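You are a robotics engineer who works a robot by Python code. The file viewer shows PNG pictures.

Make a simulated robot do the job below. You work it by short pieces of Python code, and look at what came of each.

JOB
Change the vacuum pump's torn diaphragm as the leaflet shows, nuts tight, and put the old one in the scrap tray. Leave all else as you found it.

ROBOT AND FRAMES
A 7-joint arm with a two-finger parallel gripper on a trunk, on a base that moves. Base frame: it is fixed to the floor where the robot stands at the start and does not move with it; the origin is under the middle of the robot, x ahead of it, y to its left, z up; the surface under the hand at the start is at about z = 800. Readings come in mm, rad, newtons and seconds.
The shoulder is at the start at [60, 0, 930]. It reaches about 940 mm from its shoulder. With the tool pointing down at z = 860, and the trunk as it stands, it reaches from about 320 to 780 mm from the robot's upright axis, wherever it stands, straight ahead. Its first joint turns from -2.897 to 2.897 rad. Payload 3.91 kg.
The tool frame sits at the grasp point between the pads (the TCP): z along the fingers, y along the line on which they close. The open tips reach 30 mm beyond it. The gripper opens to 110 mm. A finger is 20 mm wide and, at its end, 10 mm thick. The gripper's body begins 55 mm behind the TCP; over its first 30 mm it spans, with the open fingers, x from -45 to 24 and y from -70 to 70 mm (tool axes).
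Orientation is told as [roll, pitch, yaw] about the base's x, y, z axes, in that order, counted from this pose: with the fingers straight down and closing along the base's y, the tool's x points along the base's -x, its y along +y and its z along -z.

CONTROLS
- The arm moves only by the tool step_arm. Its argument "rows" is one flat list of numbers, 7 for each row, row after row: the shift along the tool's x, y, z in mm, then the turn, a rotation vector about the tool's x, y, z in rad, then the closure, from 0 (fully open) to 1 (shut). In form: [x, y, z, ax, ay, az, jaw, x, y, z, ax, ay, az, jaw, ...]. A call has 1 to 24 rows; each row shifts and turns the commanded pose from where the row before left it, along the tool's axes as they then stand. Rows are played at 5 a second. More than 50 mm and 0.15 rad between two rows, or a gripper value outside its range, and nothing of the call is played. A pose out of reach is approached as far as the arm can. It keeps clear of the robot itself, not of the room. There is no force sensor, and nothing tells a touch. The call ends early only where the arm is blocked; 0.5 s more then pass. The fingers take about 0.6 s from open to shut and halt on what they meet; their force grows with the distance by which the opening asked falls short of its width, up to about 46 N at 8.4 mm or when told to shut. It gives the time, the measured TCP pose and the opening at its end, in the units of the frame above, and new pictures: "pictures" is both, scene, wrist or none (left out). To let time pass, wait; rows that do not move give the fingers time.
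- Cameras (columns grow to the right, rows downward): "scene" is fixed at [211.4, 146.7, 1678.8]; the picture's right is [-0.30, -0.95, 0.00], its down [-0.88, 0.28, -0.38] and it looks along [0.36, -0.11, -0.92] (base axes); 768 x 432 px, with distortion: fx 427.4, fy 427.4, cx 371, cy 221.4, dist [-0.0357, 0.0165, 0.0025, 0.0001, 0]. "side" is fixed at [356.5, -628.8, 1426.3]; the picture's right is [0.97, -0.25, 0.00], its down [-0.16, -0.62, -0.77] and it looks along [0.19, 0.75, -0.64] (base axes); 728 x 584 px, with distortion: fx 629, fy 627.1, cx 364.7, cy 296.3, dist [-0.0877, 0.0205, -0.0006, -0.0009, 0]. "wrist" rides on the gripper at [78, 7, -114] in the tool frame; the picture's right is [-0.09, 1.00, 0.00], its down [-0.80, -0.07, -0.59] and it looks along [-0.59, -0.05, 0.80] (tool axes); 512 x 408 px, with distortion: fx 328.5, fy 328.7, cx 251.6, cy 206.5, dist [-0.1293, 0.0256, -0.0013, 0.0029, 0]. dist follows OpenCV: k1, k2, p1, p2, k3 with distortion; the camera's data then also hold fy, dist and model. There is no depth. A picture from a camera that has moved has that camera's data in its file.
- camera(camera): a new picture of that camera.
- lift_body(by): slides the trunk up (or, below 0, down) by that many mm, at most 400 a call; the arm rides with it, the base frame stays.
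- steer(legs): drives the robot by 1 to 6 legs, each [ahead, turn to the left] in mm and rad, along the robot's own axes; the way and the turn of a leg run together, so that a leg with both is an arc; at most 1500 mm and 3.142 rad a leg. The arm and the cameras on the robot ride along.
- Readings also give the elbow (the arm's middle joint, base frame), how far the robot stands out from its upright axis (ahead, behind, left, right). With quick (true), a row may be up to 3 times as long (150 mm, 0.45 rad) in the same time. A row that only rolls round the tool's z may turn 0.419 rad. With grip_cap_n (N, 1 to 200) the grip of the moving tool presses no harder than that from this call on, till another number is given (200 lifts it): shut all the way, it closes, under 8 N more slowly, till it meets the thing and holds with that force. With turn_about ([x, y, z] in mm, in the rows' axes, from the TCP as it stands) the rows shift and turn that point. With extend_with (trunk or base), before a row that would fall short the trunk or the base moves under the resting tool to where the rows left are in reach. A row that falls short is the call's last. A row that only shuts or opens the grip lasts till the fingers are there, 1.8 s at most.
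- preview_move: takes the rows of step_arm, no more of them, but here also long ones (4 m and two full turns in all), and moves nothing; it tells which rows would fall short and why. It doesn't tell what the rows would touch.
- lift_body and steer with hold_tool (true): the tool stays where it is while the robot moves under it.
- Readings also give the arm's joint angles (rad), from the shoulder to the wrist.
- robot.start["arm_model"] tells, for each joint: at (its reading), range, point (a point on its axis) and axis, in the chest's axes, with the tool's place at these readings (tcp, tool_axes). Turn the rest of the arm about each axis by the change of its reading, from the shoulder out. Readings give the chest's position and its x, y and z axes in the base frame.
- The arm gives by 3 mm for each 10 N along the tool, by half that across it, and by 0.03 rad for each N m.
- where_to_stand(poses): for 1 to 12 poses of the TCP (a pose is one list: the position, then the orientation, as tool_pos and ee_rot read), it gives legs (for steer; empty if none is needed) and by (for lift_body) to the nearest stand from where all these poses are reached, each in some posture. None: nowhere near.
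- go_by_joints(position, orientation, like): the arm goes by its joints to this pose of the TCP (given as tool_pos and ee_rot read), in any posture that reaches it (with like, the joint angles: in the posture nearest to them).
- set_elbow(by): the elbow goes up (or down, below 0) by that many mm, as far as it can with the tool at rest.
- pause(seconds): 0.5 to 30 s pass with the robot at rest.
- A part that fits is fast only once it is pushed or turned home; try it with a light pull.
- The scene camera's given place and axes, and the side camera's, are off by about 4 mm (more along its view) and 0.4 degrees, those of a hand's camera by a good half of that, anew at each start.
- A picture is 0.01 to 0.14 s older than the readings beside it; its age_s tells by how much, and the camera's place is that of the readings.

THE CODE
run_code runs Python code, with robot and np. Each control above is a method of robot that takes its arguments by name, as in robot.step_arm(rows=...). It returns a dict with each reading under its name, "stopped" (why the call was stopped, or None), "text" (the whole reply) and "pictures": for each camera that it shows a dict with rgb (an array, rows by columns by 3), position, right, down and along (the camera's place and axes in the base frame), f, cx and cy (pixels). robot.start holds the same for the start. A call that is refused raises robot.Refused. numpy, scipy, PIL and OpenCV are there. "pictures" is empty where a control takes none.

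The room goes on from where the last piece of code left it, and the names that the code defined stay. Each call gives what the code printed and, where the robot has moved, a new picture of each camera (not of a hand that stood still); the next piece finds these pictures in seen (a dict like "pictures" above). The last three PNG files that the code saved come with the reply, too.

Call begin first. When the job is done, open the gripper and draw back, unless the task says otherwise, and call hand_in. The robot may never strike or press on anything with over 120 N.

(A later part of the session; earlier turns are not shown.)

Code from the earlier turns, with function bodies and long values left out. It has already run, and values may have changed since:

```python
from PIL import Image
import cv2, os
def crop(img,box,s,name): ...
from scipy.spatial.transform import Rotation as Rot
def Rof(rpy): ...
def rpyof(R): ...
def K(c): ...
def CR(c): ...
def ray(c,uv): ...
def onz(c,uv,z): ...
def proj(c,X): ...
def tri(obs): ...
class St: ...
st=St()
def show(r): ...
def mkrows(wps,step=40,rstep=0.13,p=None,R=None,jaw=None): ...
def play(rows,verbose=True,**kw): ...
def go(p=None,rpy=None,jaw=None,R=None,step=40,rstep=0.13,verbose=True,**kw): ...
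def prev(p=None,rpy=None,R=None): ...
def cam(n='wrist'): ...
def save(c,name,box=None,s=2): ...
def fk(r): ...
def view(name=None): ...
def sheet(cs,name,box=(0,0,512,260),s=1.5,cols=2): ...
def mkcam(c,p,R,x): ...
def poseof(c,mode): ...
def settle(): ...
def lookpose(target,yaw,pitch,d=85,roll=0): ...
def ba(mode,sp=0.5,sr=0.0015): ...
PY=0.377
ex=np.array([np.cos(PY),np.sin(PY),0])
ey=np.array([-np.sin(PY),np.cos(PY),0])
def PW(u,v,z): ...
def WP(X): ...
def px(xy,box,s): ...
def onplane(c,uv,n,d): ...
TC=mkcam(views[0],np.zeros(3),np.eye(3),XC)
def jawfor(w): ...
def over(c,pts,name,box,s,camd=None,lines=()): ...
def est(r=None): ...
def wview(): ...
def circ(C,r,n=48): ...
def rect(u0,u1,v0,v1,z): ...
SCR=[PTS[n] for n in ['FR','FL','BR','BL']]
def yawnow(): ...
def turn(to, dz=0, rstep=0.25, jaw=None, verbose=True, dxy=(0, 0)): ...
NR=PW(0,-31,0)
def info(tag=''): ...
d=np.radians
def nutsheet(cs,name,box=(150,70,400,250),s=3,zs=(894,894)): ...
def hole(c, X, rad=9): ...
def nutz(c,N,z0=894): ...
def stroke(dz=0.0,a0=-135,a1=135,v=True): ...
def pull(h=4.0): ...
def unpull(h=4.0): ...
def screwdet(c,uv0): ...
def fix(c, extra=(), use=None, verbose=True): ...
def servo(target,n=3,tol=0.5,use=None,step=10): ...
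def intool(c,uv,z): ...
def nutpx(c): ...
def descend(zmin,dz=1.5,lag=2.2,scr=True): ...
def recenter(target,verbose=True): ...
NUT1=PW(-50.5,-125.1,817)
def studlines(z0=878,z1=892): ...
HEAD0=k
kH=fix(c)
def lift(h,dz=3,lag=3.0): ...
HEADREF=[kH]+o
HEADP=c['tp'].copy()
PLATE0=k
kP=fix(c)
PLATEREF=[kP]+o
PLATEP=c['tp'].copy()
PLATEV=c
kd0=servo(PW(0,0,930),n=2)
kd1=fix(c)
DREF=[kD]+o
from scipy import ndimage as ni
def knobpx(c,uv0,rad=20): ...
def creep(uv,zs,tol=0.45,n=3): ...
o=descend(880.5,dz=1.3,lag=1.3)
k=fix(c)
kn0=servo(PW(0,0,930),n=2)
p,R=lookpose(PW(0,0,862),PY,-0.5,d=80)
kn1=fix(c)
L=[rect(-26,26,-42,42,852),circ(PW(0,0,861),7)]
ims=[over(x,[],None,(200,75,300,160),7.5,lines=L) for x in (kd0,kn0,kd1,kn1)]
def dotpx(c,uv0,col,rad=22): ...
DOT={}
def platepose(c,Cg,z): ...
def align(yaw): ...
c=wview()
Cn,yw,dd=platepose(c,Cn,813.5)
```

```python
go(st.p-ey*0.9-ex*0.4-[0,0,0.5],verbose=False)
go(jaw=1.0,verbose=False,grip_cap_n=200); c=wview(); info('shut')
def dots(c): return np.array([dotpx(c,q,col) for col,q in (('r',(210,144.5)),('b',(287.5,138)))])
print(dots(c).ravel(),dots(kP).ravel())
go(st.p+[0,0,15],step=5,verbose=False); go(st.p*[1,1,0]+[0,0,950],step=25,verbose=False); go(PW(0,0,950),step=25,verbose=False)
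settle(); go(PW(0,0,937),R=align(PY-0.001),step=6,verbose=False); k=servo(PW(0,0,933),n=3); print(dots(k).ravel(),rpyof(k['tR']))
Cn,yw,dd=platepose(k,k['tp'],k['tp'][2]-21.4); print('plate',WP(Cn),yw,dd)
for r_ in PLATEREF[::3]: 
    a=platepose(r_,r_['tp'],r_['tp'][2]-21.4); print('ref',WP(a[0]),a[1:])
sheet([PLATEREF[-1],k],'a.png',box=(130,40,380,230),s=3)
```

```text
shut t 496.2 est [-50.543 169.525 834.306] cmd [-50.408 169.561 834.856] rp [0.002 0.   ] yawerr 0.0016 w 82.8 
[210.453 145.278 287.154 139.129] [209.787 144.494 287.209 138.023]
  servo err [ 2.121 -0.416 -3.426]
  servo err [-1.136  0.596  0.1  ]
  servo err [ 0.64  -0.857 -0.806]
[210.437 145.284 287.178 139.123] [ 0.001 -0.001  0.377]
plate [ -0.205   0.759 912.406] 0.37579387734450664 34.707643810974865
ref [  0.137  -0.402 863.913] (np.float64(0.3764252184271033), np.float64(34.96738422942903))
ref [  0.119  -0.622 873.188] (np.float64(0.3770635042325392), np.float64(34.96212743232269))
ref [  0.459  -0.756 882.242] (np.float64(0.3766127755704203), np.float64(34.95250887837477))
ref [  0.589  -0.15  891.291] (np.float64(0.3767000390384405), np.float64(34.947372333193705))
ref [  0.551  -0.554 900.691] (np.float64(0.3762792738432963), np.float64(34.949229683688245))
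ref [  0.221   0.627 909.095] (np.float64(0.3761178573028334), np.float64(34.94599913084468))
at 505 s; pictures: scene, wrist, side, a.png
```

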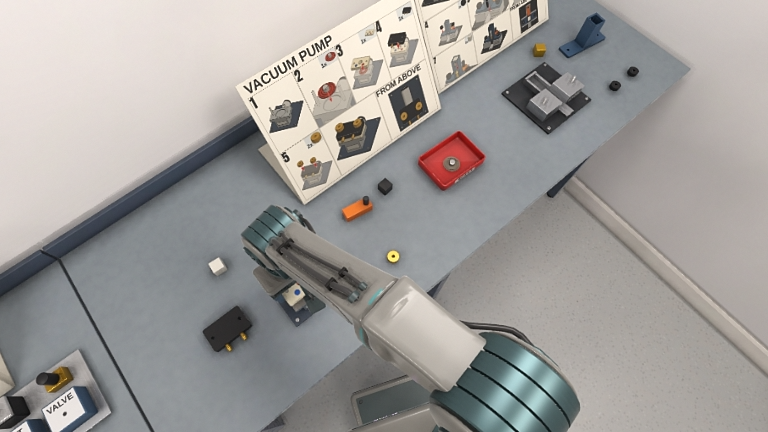

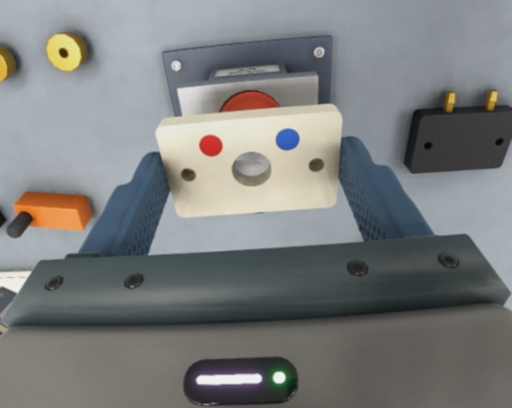

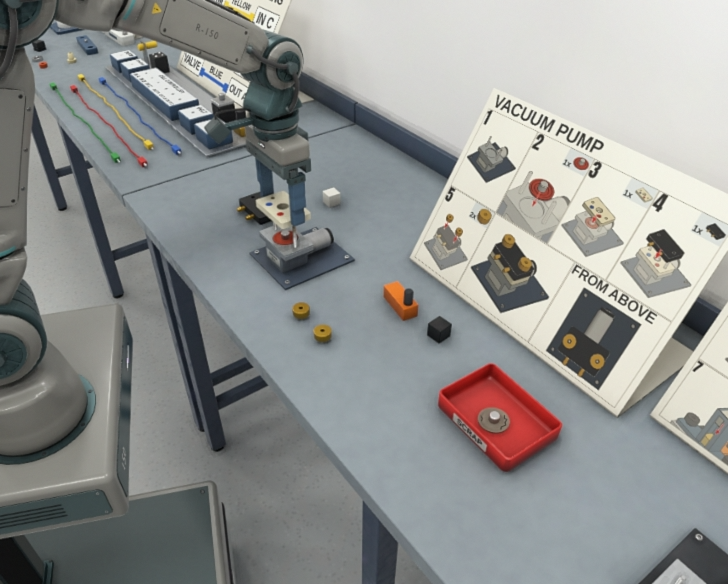

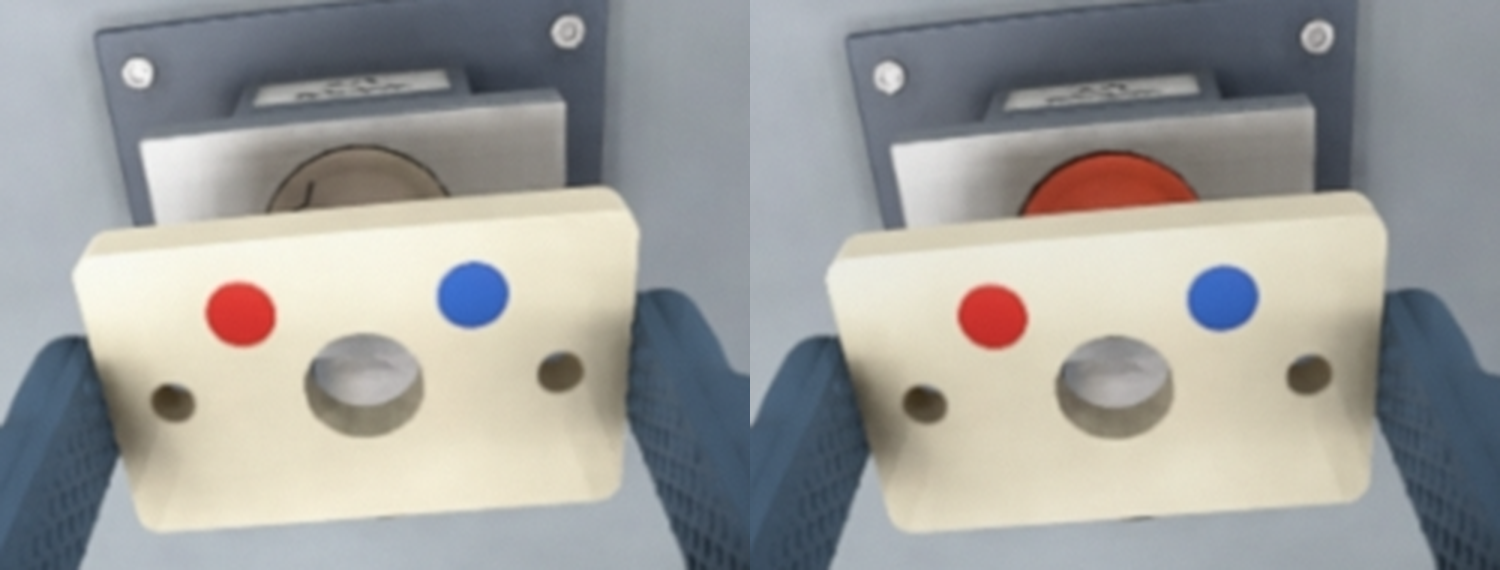

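```python
o=creep((-0.5,0.0),[929,927],tol=0.55,n=2)
o=descend(914,dz=1.5,lag=1.6)
sheet([o[0],o[-1]],'a.png',box=(130,40,380,230),s=3)
```

```text
z 929.0 tool [ -0.214  -0.347 928.28 ] rpy [0.001 0.    0.378] w 82.8
z 927.0 tool [ -0.568   0.137 927.672] rpy [ 0.    -0.001  0.377] w 82.8
cmd 926.2 est 925.8 fix [ -1.128  -0.633 925.246] rp [ 0.    -0.001] w 82.8
cmd 924.7 est 923.7 fix [ -0.682  -0.428 923.377] rp [0.    0.001] w 82.8
cmd 923.2 est 922.1 fix [ -0.1     0.423 922.113] rp [ 0.001 -0.001] w 82.8
cmd 921.7 est 920.8 fix [ -0.05    0.488 920.634] rp [ 0.001 -0.   ] w 82.8
cmd 920.2 est 919.2 fix [ -0.03    0.68  918.947] rp [ 0.001 -0.001] w 82.8
cmd 918.7 est 917.7 fix [ -1.253   0.69  917.145] rp [0. 0.] w 82.8
cmd 917.2 est 916.3 fix [  0.015   0.402 915.966] rp [0.001 0.001] w 82.8
cmd 915.7 est 915.0 fix [ -0.141   0.572 914.465] rp [ 0.    -0.001] w 82.8
cmd 914.2 est 914.2 fix [ -0.426   0.065 913.686] rp [ 0.    -0.001] w 82.8
at 517 s; pictures: scene, wrist, side, a.png
```

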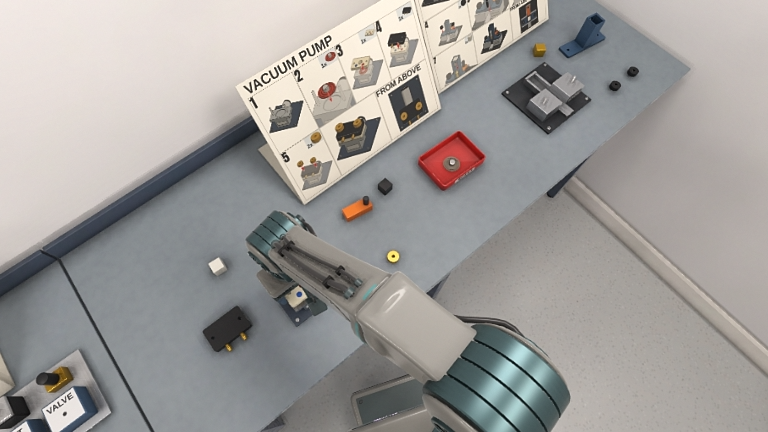

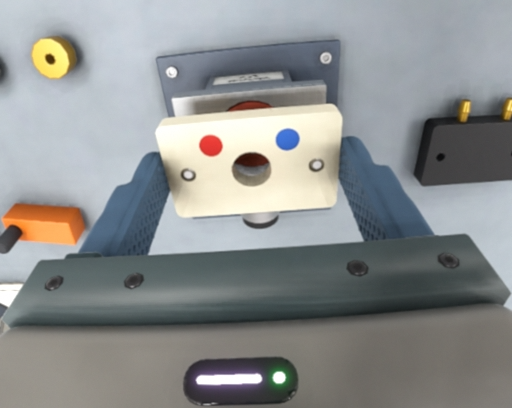

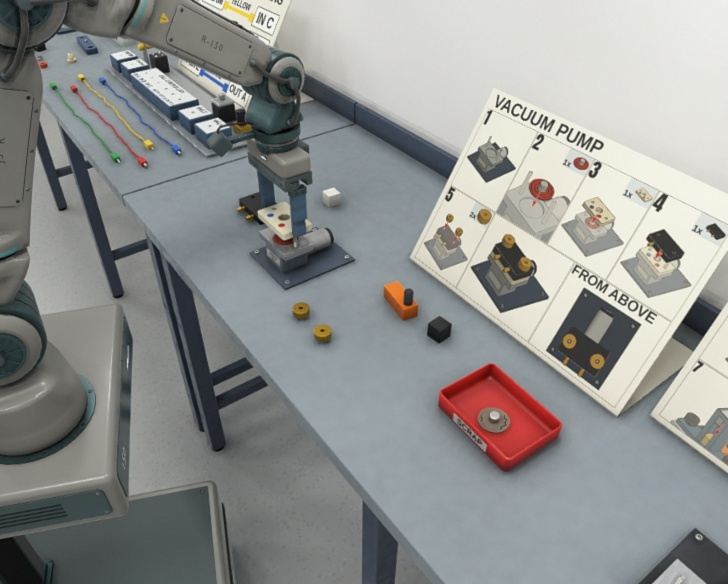

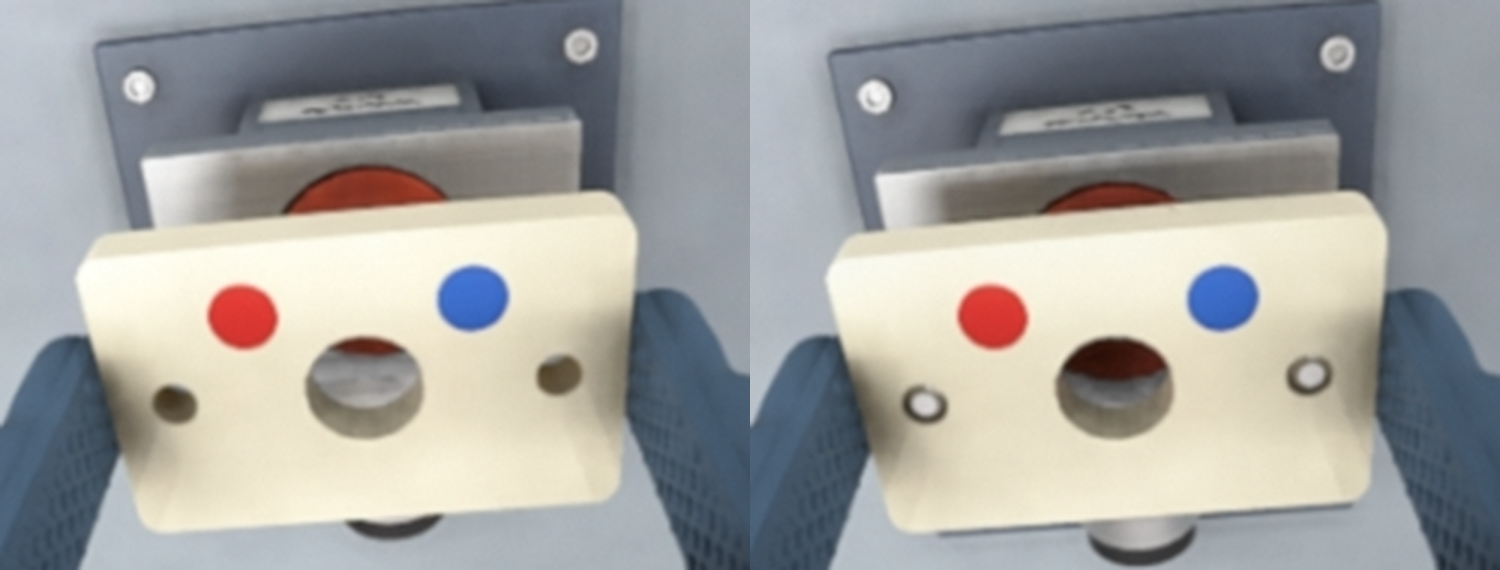

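```python
o=descend(891,dz=3,lag=1.8)
if st.p[2]<895: o=descend(880,dz=1.5,lag=1.6)
print(dots(o[-1]).ravel())
sheet([kP,o[-1]],'a.png',box=(130,40,380,230),s=3)
```

```text
cmd 911.2 est 911.3 fix [ -0.148   0.255 910.796] rp [0. 0.] w 82.8
cmd 908.2 est 908.6 fix [  0.051   0.391 908.35 ] rp [0. 0.] w 82.8
cmd 905.2 est 905.9 fix [  0.03    0.27  905.236] rp [0.001 0.002] w 82.8
cmd 902.2 est 902.4 fix [ -0.019  -0.257 901.886] rp [ 0.001 -0.   ] w 82.8
cmd 899.2 est 899.3 fix [ -0.06   -0.08  899.171] rp [ 0. -0.] w 82.8
cmd 896.2 est 896.1 fix [ -0.151   0.253 895.974] rp [ 0.001 -0.   ] w 82.8
cmd 893.2 est 893.1 fix [ -0.61  -0.47 893.07] rp [ 0.001 -0.001] w 82.8
cmd 891.7 est 892.0 fix [ -0.499  -0.324 891.748] rp [ 0.001 -0.   ] w 82.8
cmd 890.2 est 890.7 fix [ -0.377  -0.323 890.351] rp [ 0.001 -0.   ] w 82.8
cmd 888.7 est 889.0 fix [ -0.275  -0.108 888.511] rp [ 0.    -0.001] w 82.8
cmd 887.2 est 887.6 fix [ -0.154   0.003 886.619] rp [-0.    -0.001] w 82.8
cmd 885.7 est 887.1 fix [ -0.115  -0.051 886.213] rp [ 0.001 -0.001] w 82.8
cmd 884.2 est 886.8 fix [ -0.271  -0.265 886.197] rp [ 0.001 -0.   ] w 82.8
[210.435 145.304 287.206 139.124]
at 531 s; pictures: scene, wrist, side, a.png
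```

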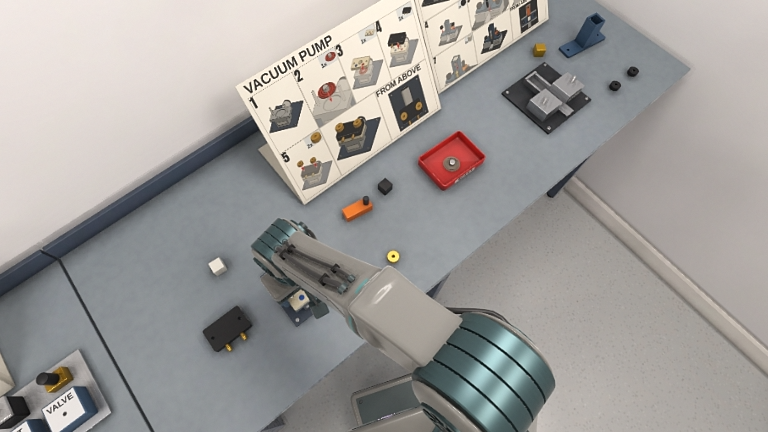

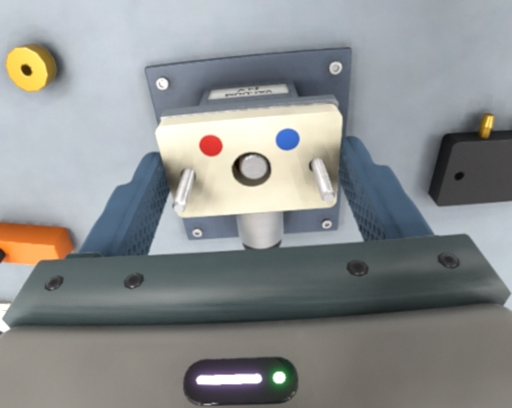

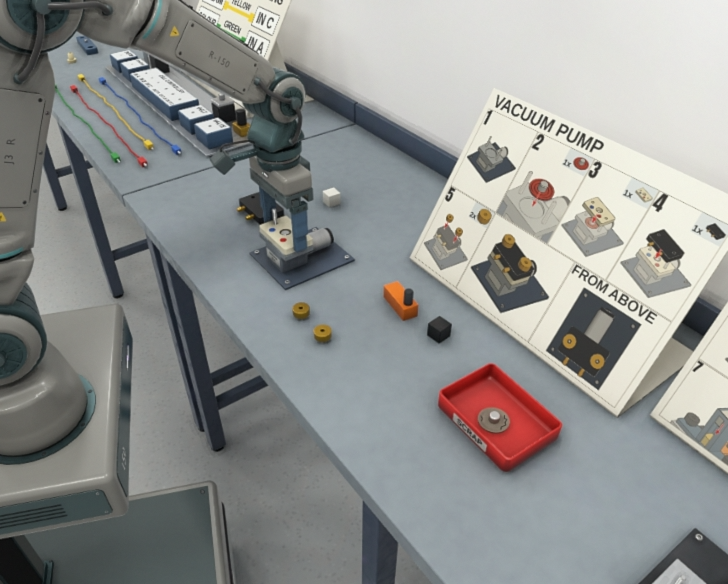

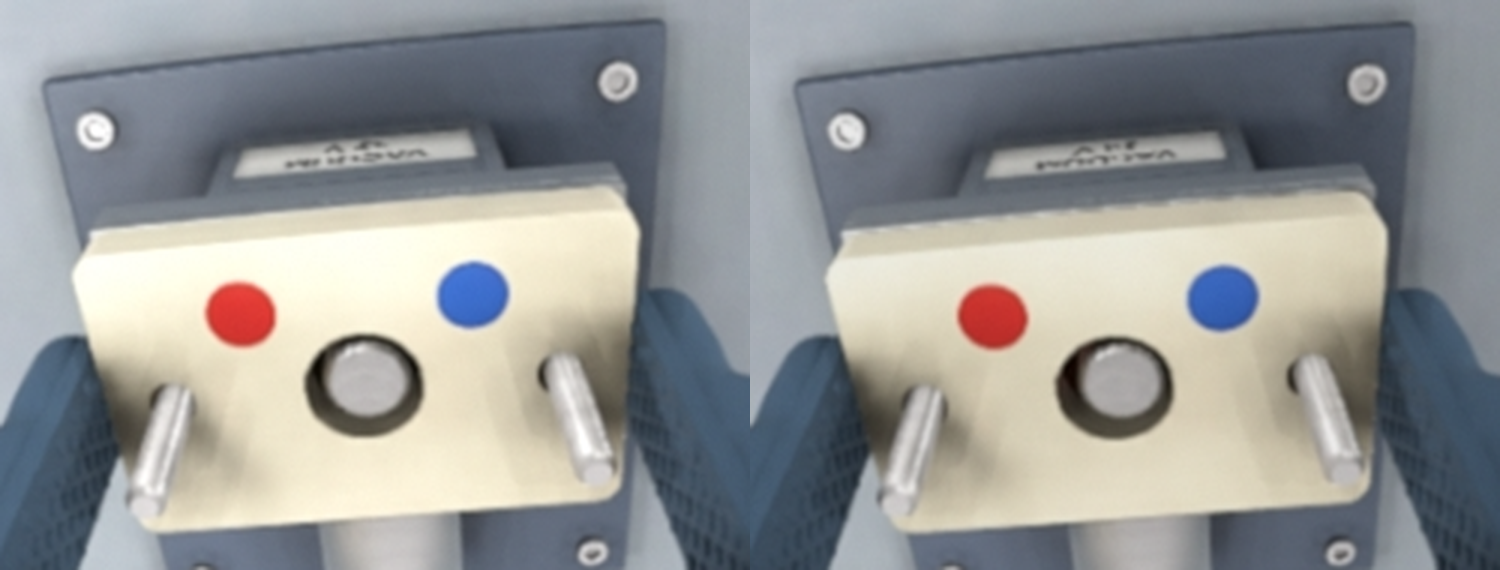

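```python
go(st.p+[0,0,2.3]-ex*0.4+ey*0.4,step=3,verbose=False); c=wview(); k=fix(c)
go(jaw=jawfor(102),verbose=False); c=wview(); k=fix(c); st.p=k['tp'].copy()
go(st.p+[0,0,20],step=7,verbose=False); go(PW(0,0,932),step=15,verbose=False); c=wview(); PLATE1=fix(c); st.p=PLATE1['tp'].copy()
print('plate',WP(platepose(PLATE1,PW(0,0,0),864)[0]),platepose(PLATE1,PW(0,0,0),864)[1:])
go(PW(0,0,960),verbose=False); go(HEADP*[1,1,0]+[0,0,960],verbose=False); go(HEADP*[1,1,0]+[0,0,860],step=25,verbose=False); ch=wview(); st.p=ch['tp'].copy()
def holepx(c,uv0,rad=9):
    g=c['rgb'].astype(float).mean(2); big=cv2.resize(cv2.GaussianBlur(g,(0,0),0.6),None,fx=4,fy=4,interpolation=cv2.INTER_CUBIC); uv=np.array(uv0,float)
    for it in range(5):
        cx,cy=(uv+0.5)*4-0.5; yy,xx=np.mgrid[int(cy)-60:int(cy)+61,int(cx)-60:int(cx)+61]; v=big[yy,xx]; rr=np.hypot(xx-cx,yy-cy)
        ring=(rr>rad*4)&(rr<rad*4+10); A=np.c_[np.ones(ring.sum()),xx[ring]-cx,yy[ring]-cy]; co=np.linalg.lstsq(A,v[ring],rcond=None)[0]
        rel=v/np.maximum(co[0]+co[1]*(xx-cx)+co[2]*(yy-cy),5); lo=np.percentile(rel[rr<rad*4],8)
        m=(rel<(1+lo)/2)&(rr<rad*4+2); uv=(np.array([xx[m].mean(),yy[m].mean()])+0.5)/4-0.5
    return uv
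def headpose(c,Cg,z):
    uvs=[holepx(c,proj(c,Cg*[1,1,0]+s*31*ey+[0,0,z])[0]) for s in (-1,1)]
    X=[onz(c,uv,z) for uv in uvs]; v=X[1]-X[0]
    return (X[0]+X[1])/2,np.arctan2(-v[0],v[1]),np.linalg.norm(v),np.array(uvs).ravel()
for r_ in HEADREF[7:]: 
    a=headpose(r_,r_['tp'],r_['tp'][2]-18.2); print('ref',WP(a[0]),a[1:])
Cn,yw,dd,uv=headpose(ch,HEADP,815.5); print(WP(Cn),yw,dd,uv)
ims=[over(x,[],None,(150,40,370,220),3.4,lines=[rect(-26,26,-42,42,864),rect(-26,26,-42,42,852)]) for x in (PLATE0,PLATE1)]
Image.fromarray(np.hstack(ims)).save('a.png')
```

```text
fix n 4 shift [ 0.09  -0.194 -0.968] rot [-0.327 -0.479  0.162] res 0.2504554761606528 tool [ -0.298  -0.295 886.213]
fix n 4 shift [ 0.118  0.182 -0.14 ] rot [-0.104 -0.819  0.448] res 0.23766378404121724 tool [ -0.217  -0.121 886.011]
fix n 4 shift [-0.085  0.274 -0.466] rot [ 0.36  -0.399  0.533] res 0.2907113444403535 tool [ -0.525  -0.21  932.101]
plate [  0.566  -0.465 864.   ] (np.float64(0.3759647973374791), np.float64(34.94767363451598))
ref [  1.084  -0.777 898.62 ] (np.float64(0.37272833429110763), np.float64(61.99171013115629), array([185.808, 177.937, 317.716, 168.062]))
ref [  0.963  -0.86  900.86 ] (np.float64(0.37657646267774836), np.float64(61.98825289947583), array([185.787, 177.888, 317.714, 167.623]))
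ref [  1.155  -0.4   904.005] (np.float64(0.37785678960629526), np.float64(62.11394343434589), array([185.792, 177.897, 317.978, 167.581]))
ref [  0.551   0.413 907.064] (np.float64(0.3761549150156336), np.float64(62.195991610541675), array([185.669, 177.952, 318.013, 167.671]))
ref [  1.304   0.368 909.985] (np.float64(0.3764292809375071), np.float64(62.174499940678736), array([185.672, 177.923, 317.98 , 167.642]))
ref [  0.969  -0.095 913.047] (np.float64(0.37648674565439993), np.float64(62.129594707894825), array([185.726, 177.942, 317.93 , 167.655]))
[ 45.495 169.917 815.5  ] 0.373946144488705 62.68819558060569 [193.536 149.396 310.134 140.373]
at 539 s; pictures: scene, wrist, side, a.png
```

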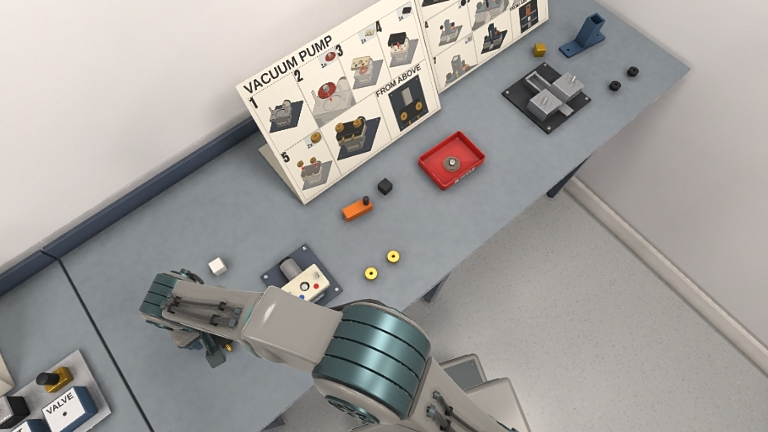

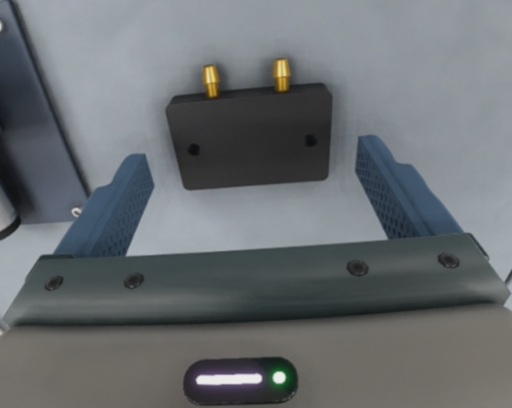

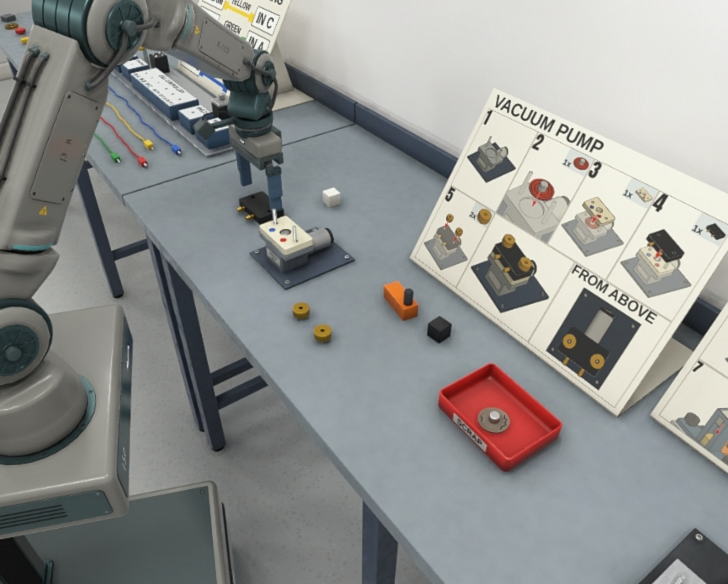

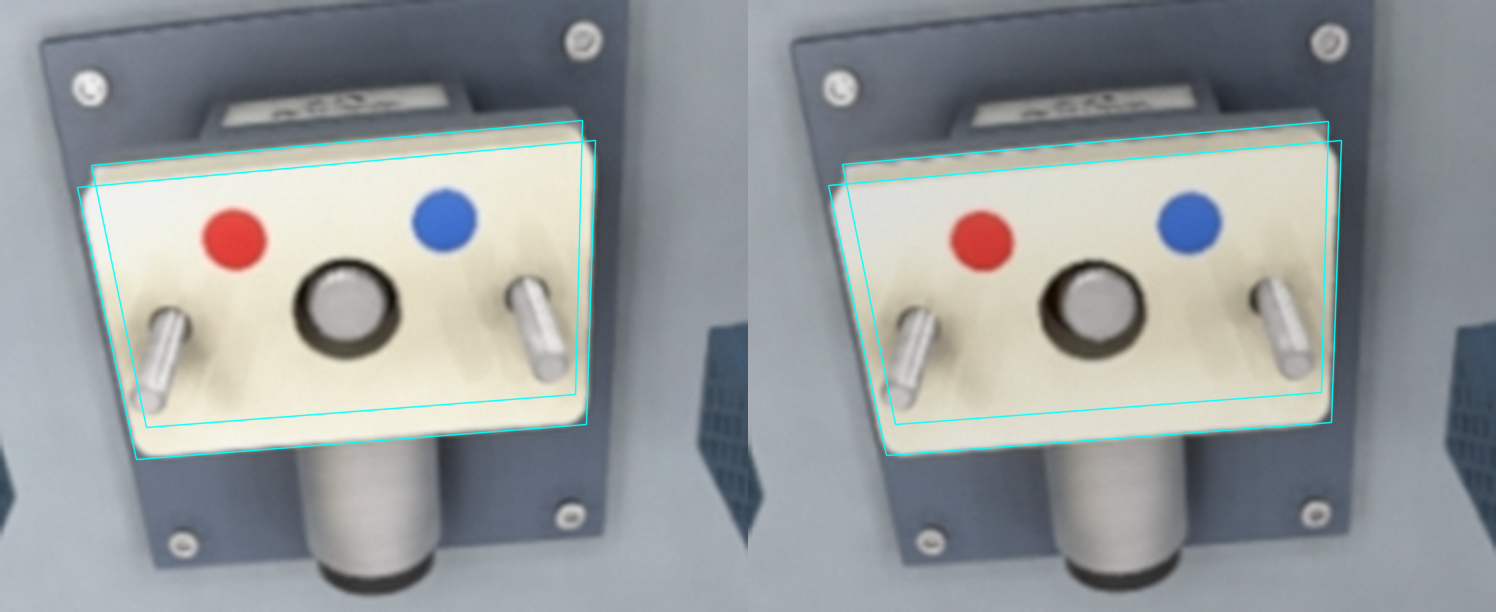

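```python
go(Cn*[1,1,0]+[0,0,839],R=align(yw),step=8,verbose=False); c=wview(); st.p=c['tp'].copy(); Cn,yw,dd,uv=headpose(c,Cn,815.8); print(WP(Cn),yw,dd,uv,WP(c['tp']),rpyof(c['tR']))
go(Cn*[1,1,0]+[0,0,834.5],step=3,verbose=False); c=wview(); st.p=c['tp'].copy(); Cn,yw,dd,uv=headpose(c,Cn,815.8); print(WP(Cn),yw,dd,uv,WP(c['tp']),rpyof(c['tR']))
if np.abs(Cn-st.p)[:2].max()>0.8: go(Cn*[1,1,0]+[0,0,834.3],step=3,verbose=False)
go(jaw=1.0,verbose=False); c=wview(); info('shut'); print(headpose(c,c['tp'],c['tp'][2]-18.2)[1:])
go(st.p+[0,0,15],step=5,verbose=False); go(st.p*[1,1,0]+[0,0,950],step=25,verbose=False); go(PW(0,0,950),step=25,verbose=False)
settle(); go(PW(0,0,937),R=align(PY-0.001),step=6,verbose=False); k=servo(PW(0.3,0,932),n=3); print(rpyof(k['tR']))
a=headpose(k,k['tp'],k['tp'][2]-18.2); print('head',WP(a[0]),a[1:],'tool',WP(k['tp']))
sheet([HEADREF[-1],k],'a.png',box=(130,40,380,230),s=3)
```

```text
[ 44.673 170.153 815.8  ] 0.37434156951362496 62.30703497820318 [188.881 173.147 318.922 162.427] [ 44.993 169.287 837.985] [0.001 0.001 0.367]
[ 44.195 170.229 815.8  ] 0.3738552650261496 62.00075053368756 [186.118 177.69  318.02  166.906] [ 44.364 170.288 834.127] [0.001 0.    0.367]
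shut t 543.3 est [ 44.334 170.936 833.705] cmd [ 44.364 170.288 834.127] rp [-0.     0.001] yawerr -0.0061 w 82.9 
(np.float64(0.37654658620258025), np.float64(61.8644227332163), array([186.139, 177.843, 317.83 , 166.941]))
  servo err [ 0.825 -1.208 -6.407]
  servo err [-0.308  1.068 -0.105]
  servo err [0.251 0.304 0.096]
[0.002 0.    0.376]
head [ -0.392  -0.444 913.704] (np.float64(0.3824809272476487), np.float64(61.855882769414265), array([185.892, 177.344, 317.706, 166.543])) tool [  0.049  -0.304 931.904]
at 552 s; pictures: scene, wrist, side, a.png
```

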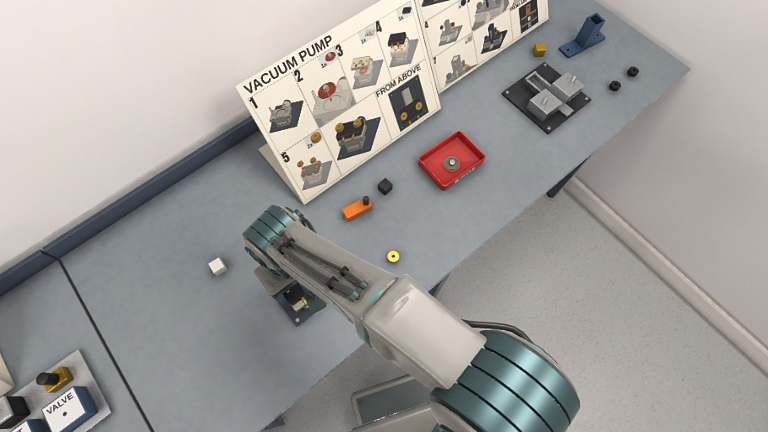

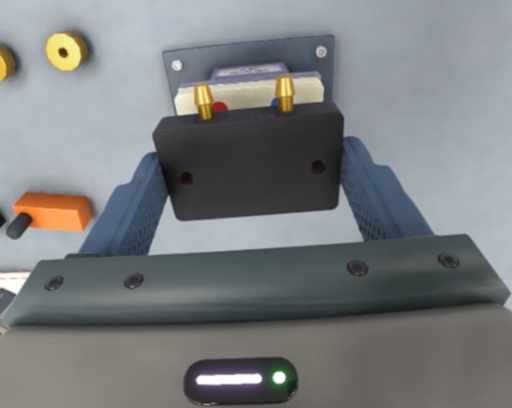

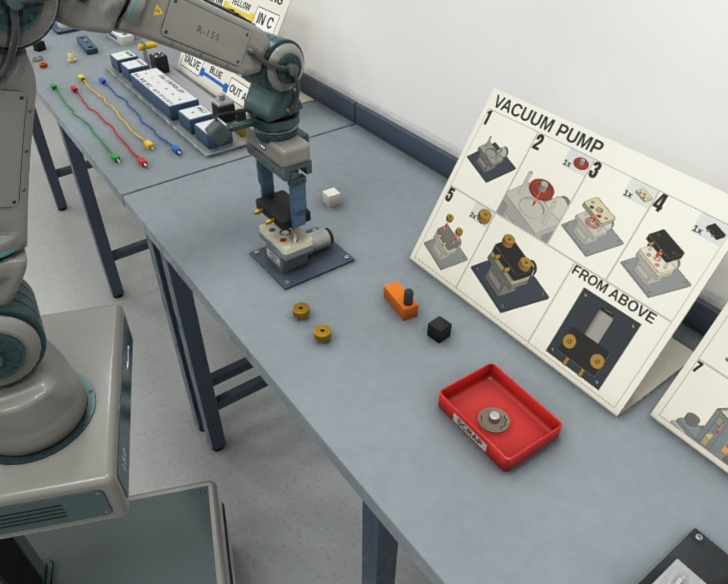

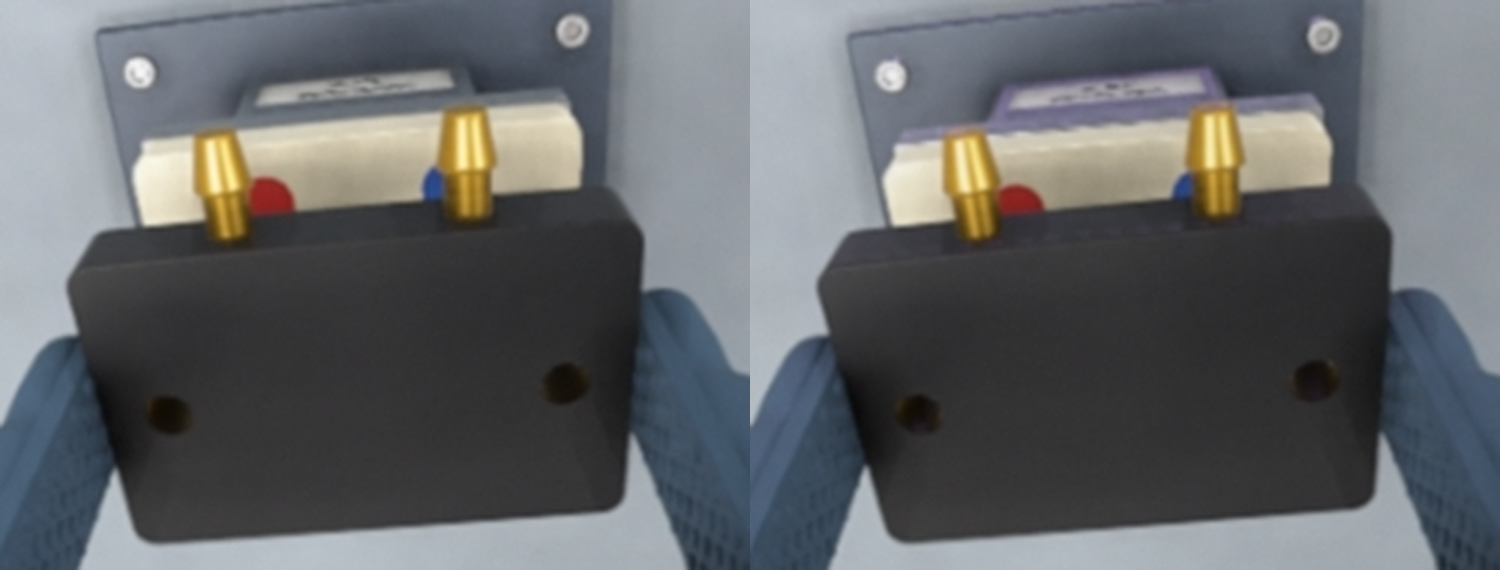

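```python
o=creep((0.6,-0.1),[928,926],tol=0.55,n=2)
o=descend(916,dz=1.5,lag=1.6)
if st.p[2]<918:
    o=descend(901,dz=3,lag=1.8)
    if st.p[2]<904.1: o=descend(891,dz=1.5,lag=1.6)
sheet([kH,o[-1]],'a.png',box=(130,40,380,230),s=3)
```

```text
z 928.0 tool [  1.07    0.768 927.497] rpy [ 0.001 -0.     0.376] w 82.9
z 928.0 tool [  0.167  -0.199 928.23 ] rpy [ 0.002 -0.     0.376] w 82.9
z 926.0 tool [  0.36   -0.042 925.792] rpy [0.001 0.001 0.377] w 82.9
cmd 924.3 est 925.1 fix [  0.437   0.025 924.171] rp [0.002 0.001] w 82.9
cmd 922.8 est 923.4 fix [ -0.151  -0.65  922.77 ] rp [ 0.002 -0.001] w 82.9
cmd 921.3 est 922.4 fix [  0.041  -0.46  921.532] rp [0.001 0.   ] w 82.9
cmd 919.8 est 919.6 fix [  0.343  -0.416 919.164] rp [0.002 0.001] w 82.9
cmd 918.3 est 918.6 fix [  0.651  -0.176 918.032] rp [0.002 0.   ] w 82.9
cmd 916.8 est 917.2 fix [  0.74   -0.012 916.328] rp [0.002 0.   ] w 82.9
cmd 913.8 est 913.6 fix [  1.088   0.229 913.18 ] rp [0.002 0.   ] w 82.9
cmd 910.8 est 910.2 fix [  0.943   0.474 909.641] rp [ 0.002 -0.   ] w 82.9
cmd 907.8 est 908.3 fix [  0.602  -0.064 907.436] rp [0.001 0.   ] w 82.9
cmd 904.8 est 904.6 fix [  1.065  -0.747 904.077] rp [0.003 0.001] w 82.9
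cmd 901.8 est 903.1 fix [  0.478  -0.778 902.022] rp [ 0.003 -0.001] w 82.9
cmd 900.3 est 901.4 fix [  0.337  -0.645 899.89 ] rp [ 0.002 -0.001] w 82.9
cmd 898.8 est 898.6 fix [  0.987  -0.657 897.814] rp [0.002 0.   ] w 82.9
cmd 897.3 est 897.8 fix [  0.908  -0.588 896.766] rp [ 0.001 -0.   ] w 82.9
cmd 895.8 est 897.4 fix [  0.955  -0.673 896.79 ] rp [0.001 0.001] w 82.9
cmd 894.3 est 897.4 fix [  0.949  -0.615 896.781] rp [0.001 0.001] w 82.9
at 572 s; pictures: scene, wrist, side, a.png
```

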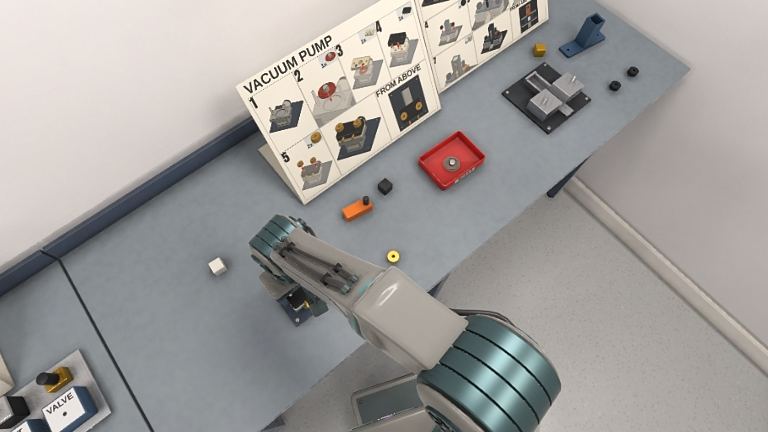

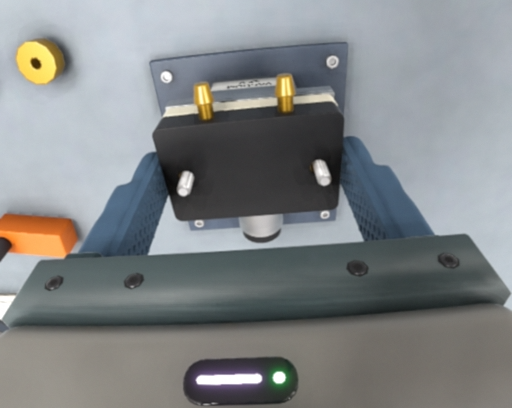

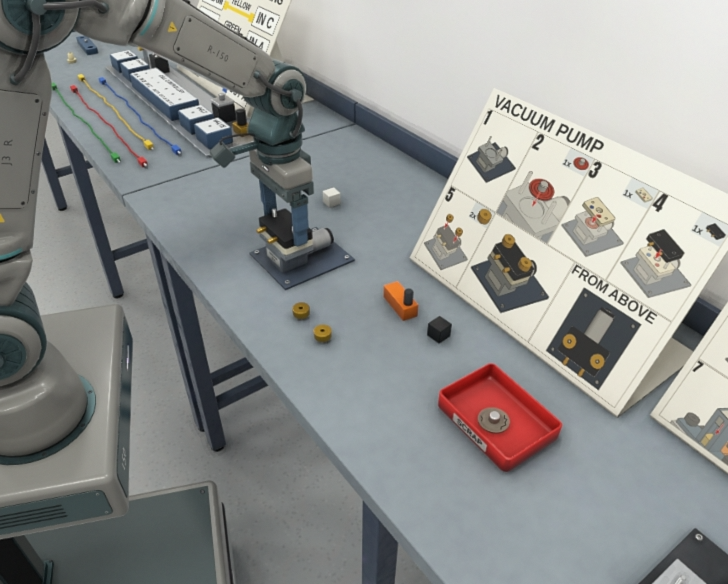

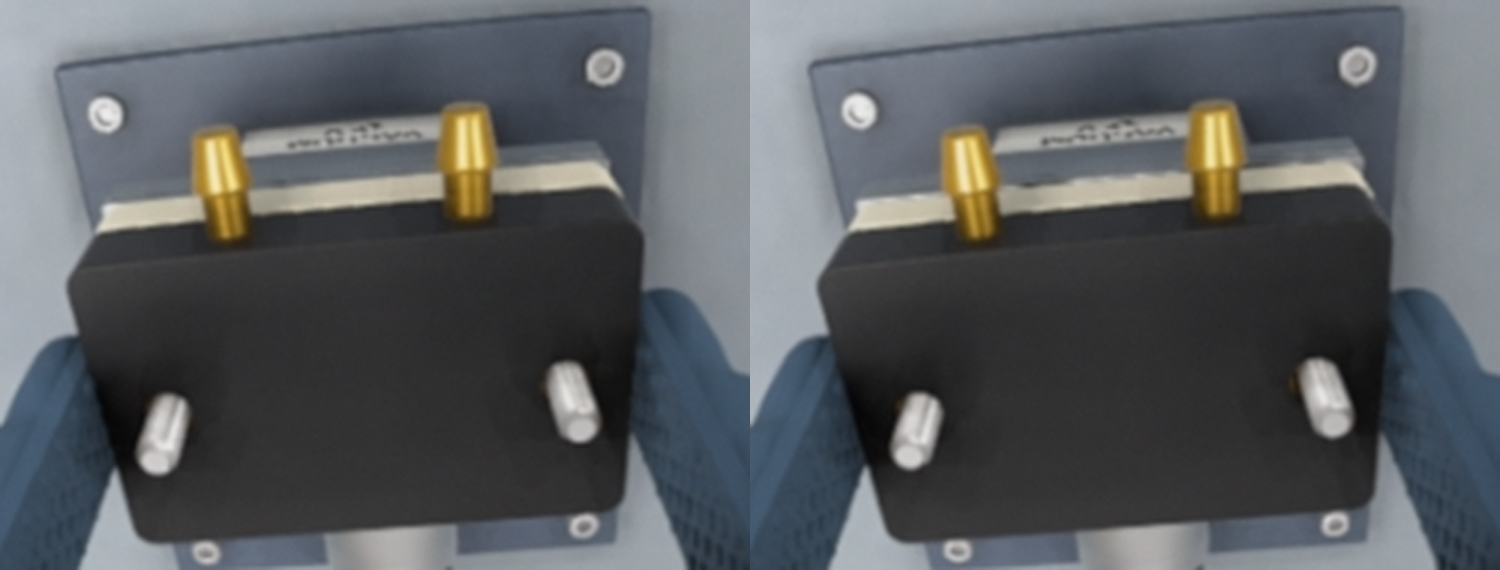

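```python
go(st.p+[0,0,3.0]-ex*0.3+ey*0.6,step=3,verbose=False); c=wview(); k=fix(c)
go(jaw=jawfor(102),verbose=False); c=wview(); k=fix(c); st.p=k['tp'].copy()
go(st.p+[0,0,15],step=7,verbose=False); go(PW(0,0,932),step=15,verbose=False); c=wview(); HEAD1=fix(c); st.p=HEAD1['tp'].copy()
ims=[over(x,[],None,(150,40,370,220),3.4,lines=[rect(-26,26,-42,42,878)]+studlines()) for x in (HEAD0,HEAD1)]
Image.fromarray(np.hstack(ims)).save('a.png')
def fetchnut(N,yaw):
    go(st.p*[1,1,0]+[0,0,950],verbose=False); go(N*[1,1,0]+[0,0,950],jaw=jawfor(42),verbose=False); turn(yaw,verbose=False)
    go(N*[1,1,0]+[0,0,862],step=25,verbose=False)
    for z in (838,834):
        c=wview(); st.p=c['tp'].copy(); N=onz(c,hole(c,N*[1,1,0]+[0,0,817.3]),817.3); print('nut',WP(N),'tool',WP(c['tp']))
        go(N*[1,1,0]+[0,0,z],R=align(yaw) if z==838 else None,step=6,verbose=False)
    c=wview(); st.p=c['tp'].copy(); N=onz(c,hole(c,N*[1,1,0]+[0,0,817.3]),817.3); print('nut',WP(N),'tool',WP(c['tp']),rpyof(c['tR']),nutpx(c))
    return c,N
c,N=fetchnut(NUT1,PY); save(c,'b.png',(190,115,320,215),7)
```

```text
fix n 4 shift [ 0.072 -0.22  -0.503] rot [ 0.512 -0.632 -0.262] res 0.27487218662471946 tool [  0.381   0.203 897.347]
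fix n 4 shift [-0.282 -0.384 -0.801] rot [ 0.151 -0.607  0.024] res 0.29842009429464156 tool [  0.352   0.285 897.332]
fix n 4 shift [ 0.829 -0.531 -0.521] rot [ 0.303 -0.796 -0.264] res 0.3752097325644854 tool [ -1.098  -0.392 931.124]
nut [ -50.496 -124.931  817.3  ] tool [ -47.549 -125.602  861.74 ]
nut [ -50.617 -125.545  817.3  ] tool [ -51.572 -123.958  839.754]
nut [ -51.196 -124.893  817.3  ] tool [ -51.3   -123.282  834.035] [ 0.001 -0.005  0.377] [247.981 174.53 ]
at 584 s; pictures: scene, wrist, side, a.png, b.png
```

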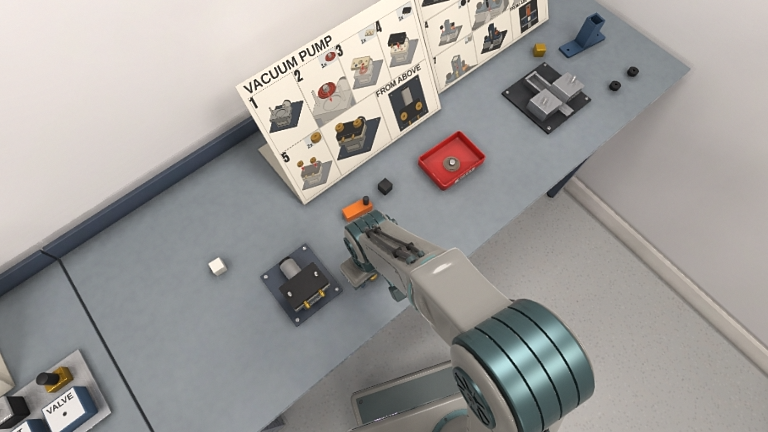

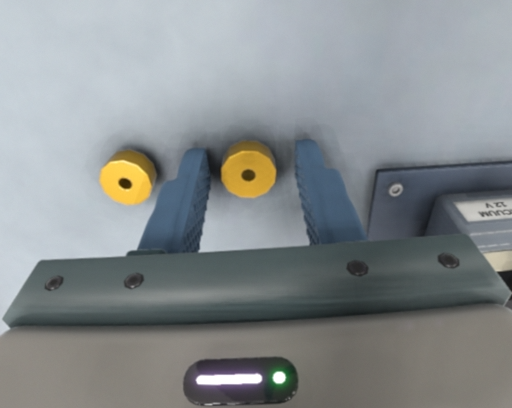

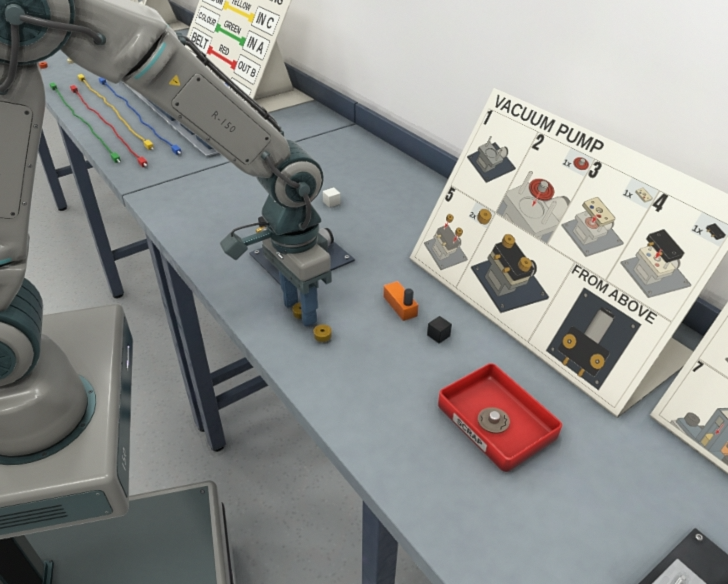

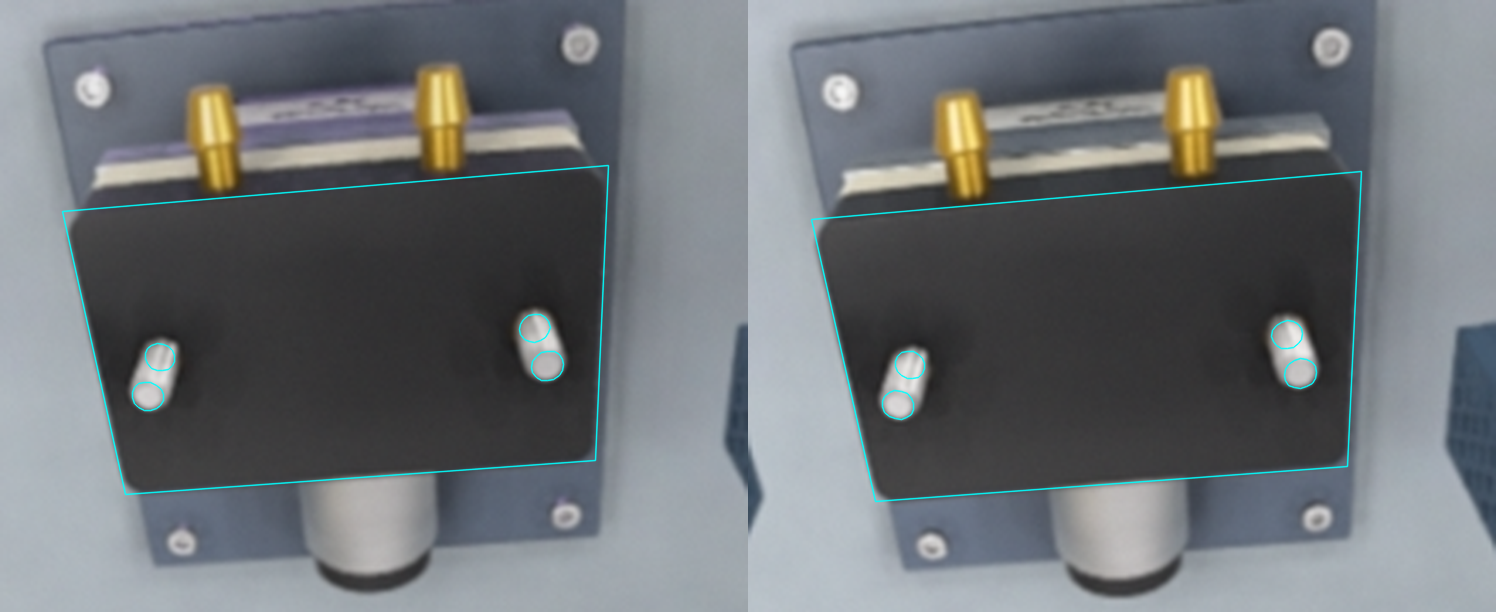

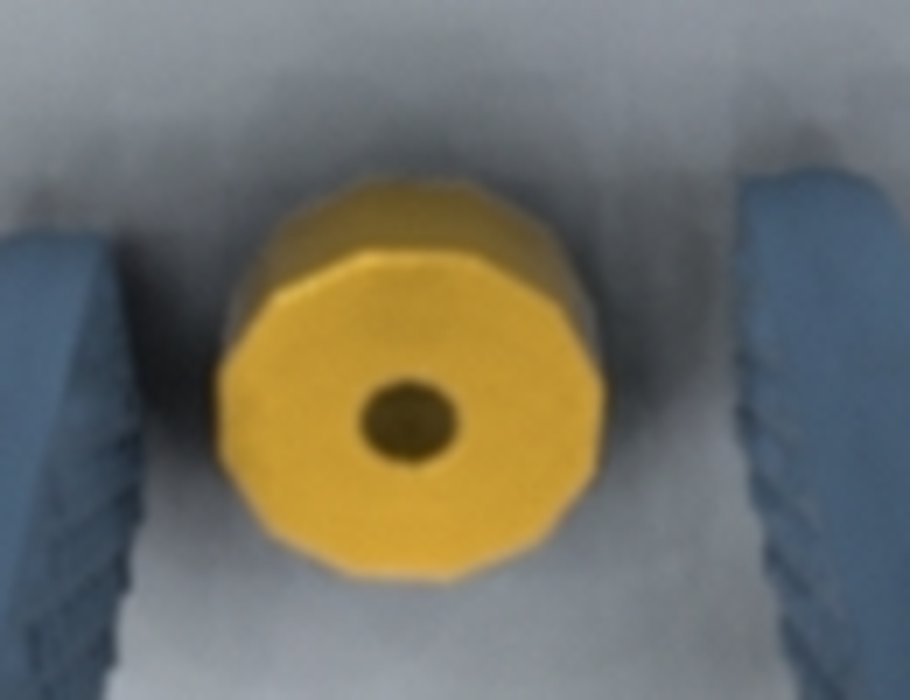

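```python
print(proj(TC,[[0,0,15],[0,0,16],[0,0,17]]))
go(N*[1,1,0]+[0,0,833.6],step=3,verbose=False); c=wview(); print(nutpx(c),WP(c['tp']))
go(jaw=1.0,verbose=False); c=wview(); info('shut'); zt=c['tp'][2]-817.3; print(nutpx(c),zt)
go(st.p+[0,0,15],step=5,verbose=False); c=wview(); q=nutpx(c); print(q,intool(c,q,zt))
go(st.p*[1,1,0]+[0,0,955],step=25,verbose=False); go(NR+[0,0,955],step=25,verbose=False); turn(PY+d(90),verbose=False); settle()
go(NR+[0,0,942],R=align(PY+d(90)),step=6,verbose=False); k=servo(NR+[0,0,936],n=3); q=nutpx(k); NT=intool(k,q,zt); print(q,NT,rpyof(k['tR']))
print('nut axis at its foot',WP(k['tp']+k['tR']@(NT+[0,0,16])))
over(k,SCR,'a.png',(190,100,320,215),8,lines=studlines());
```

```text
[[251.478 176.182]
 [251.475 175.056]
 [251.473 173.942]]
[252.646 176.256] [ -51.613 -125.314  833.843]
shut t 586.4 est [ -52.12  -125.992  833.457] cmd [ -51.196 -124.893  833.6  ] rp [ 0.003 -0.001] yawerr 0.0000 w 24.4 
[251.35  177.345] 16.157074319967137
[251.367 177.353] [-1.32  -0.163 16.157]
  servo err [ 0.735  1.952 -4.505]
  servo err [ 0.226 -0.411 -0.167]
[251.635 177.575] [-1.45  -0.049 16.157] [-0.     0.002  1.947]
nut axis at its foot [ -0.171 -29.191 904.008]
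at 596 s; pictures: scene, wrist, side, a.png
```

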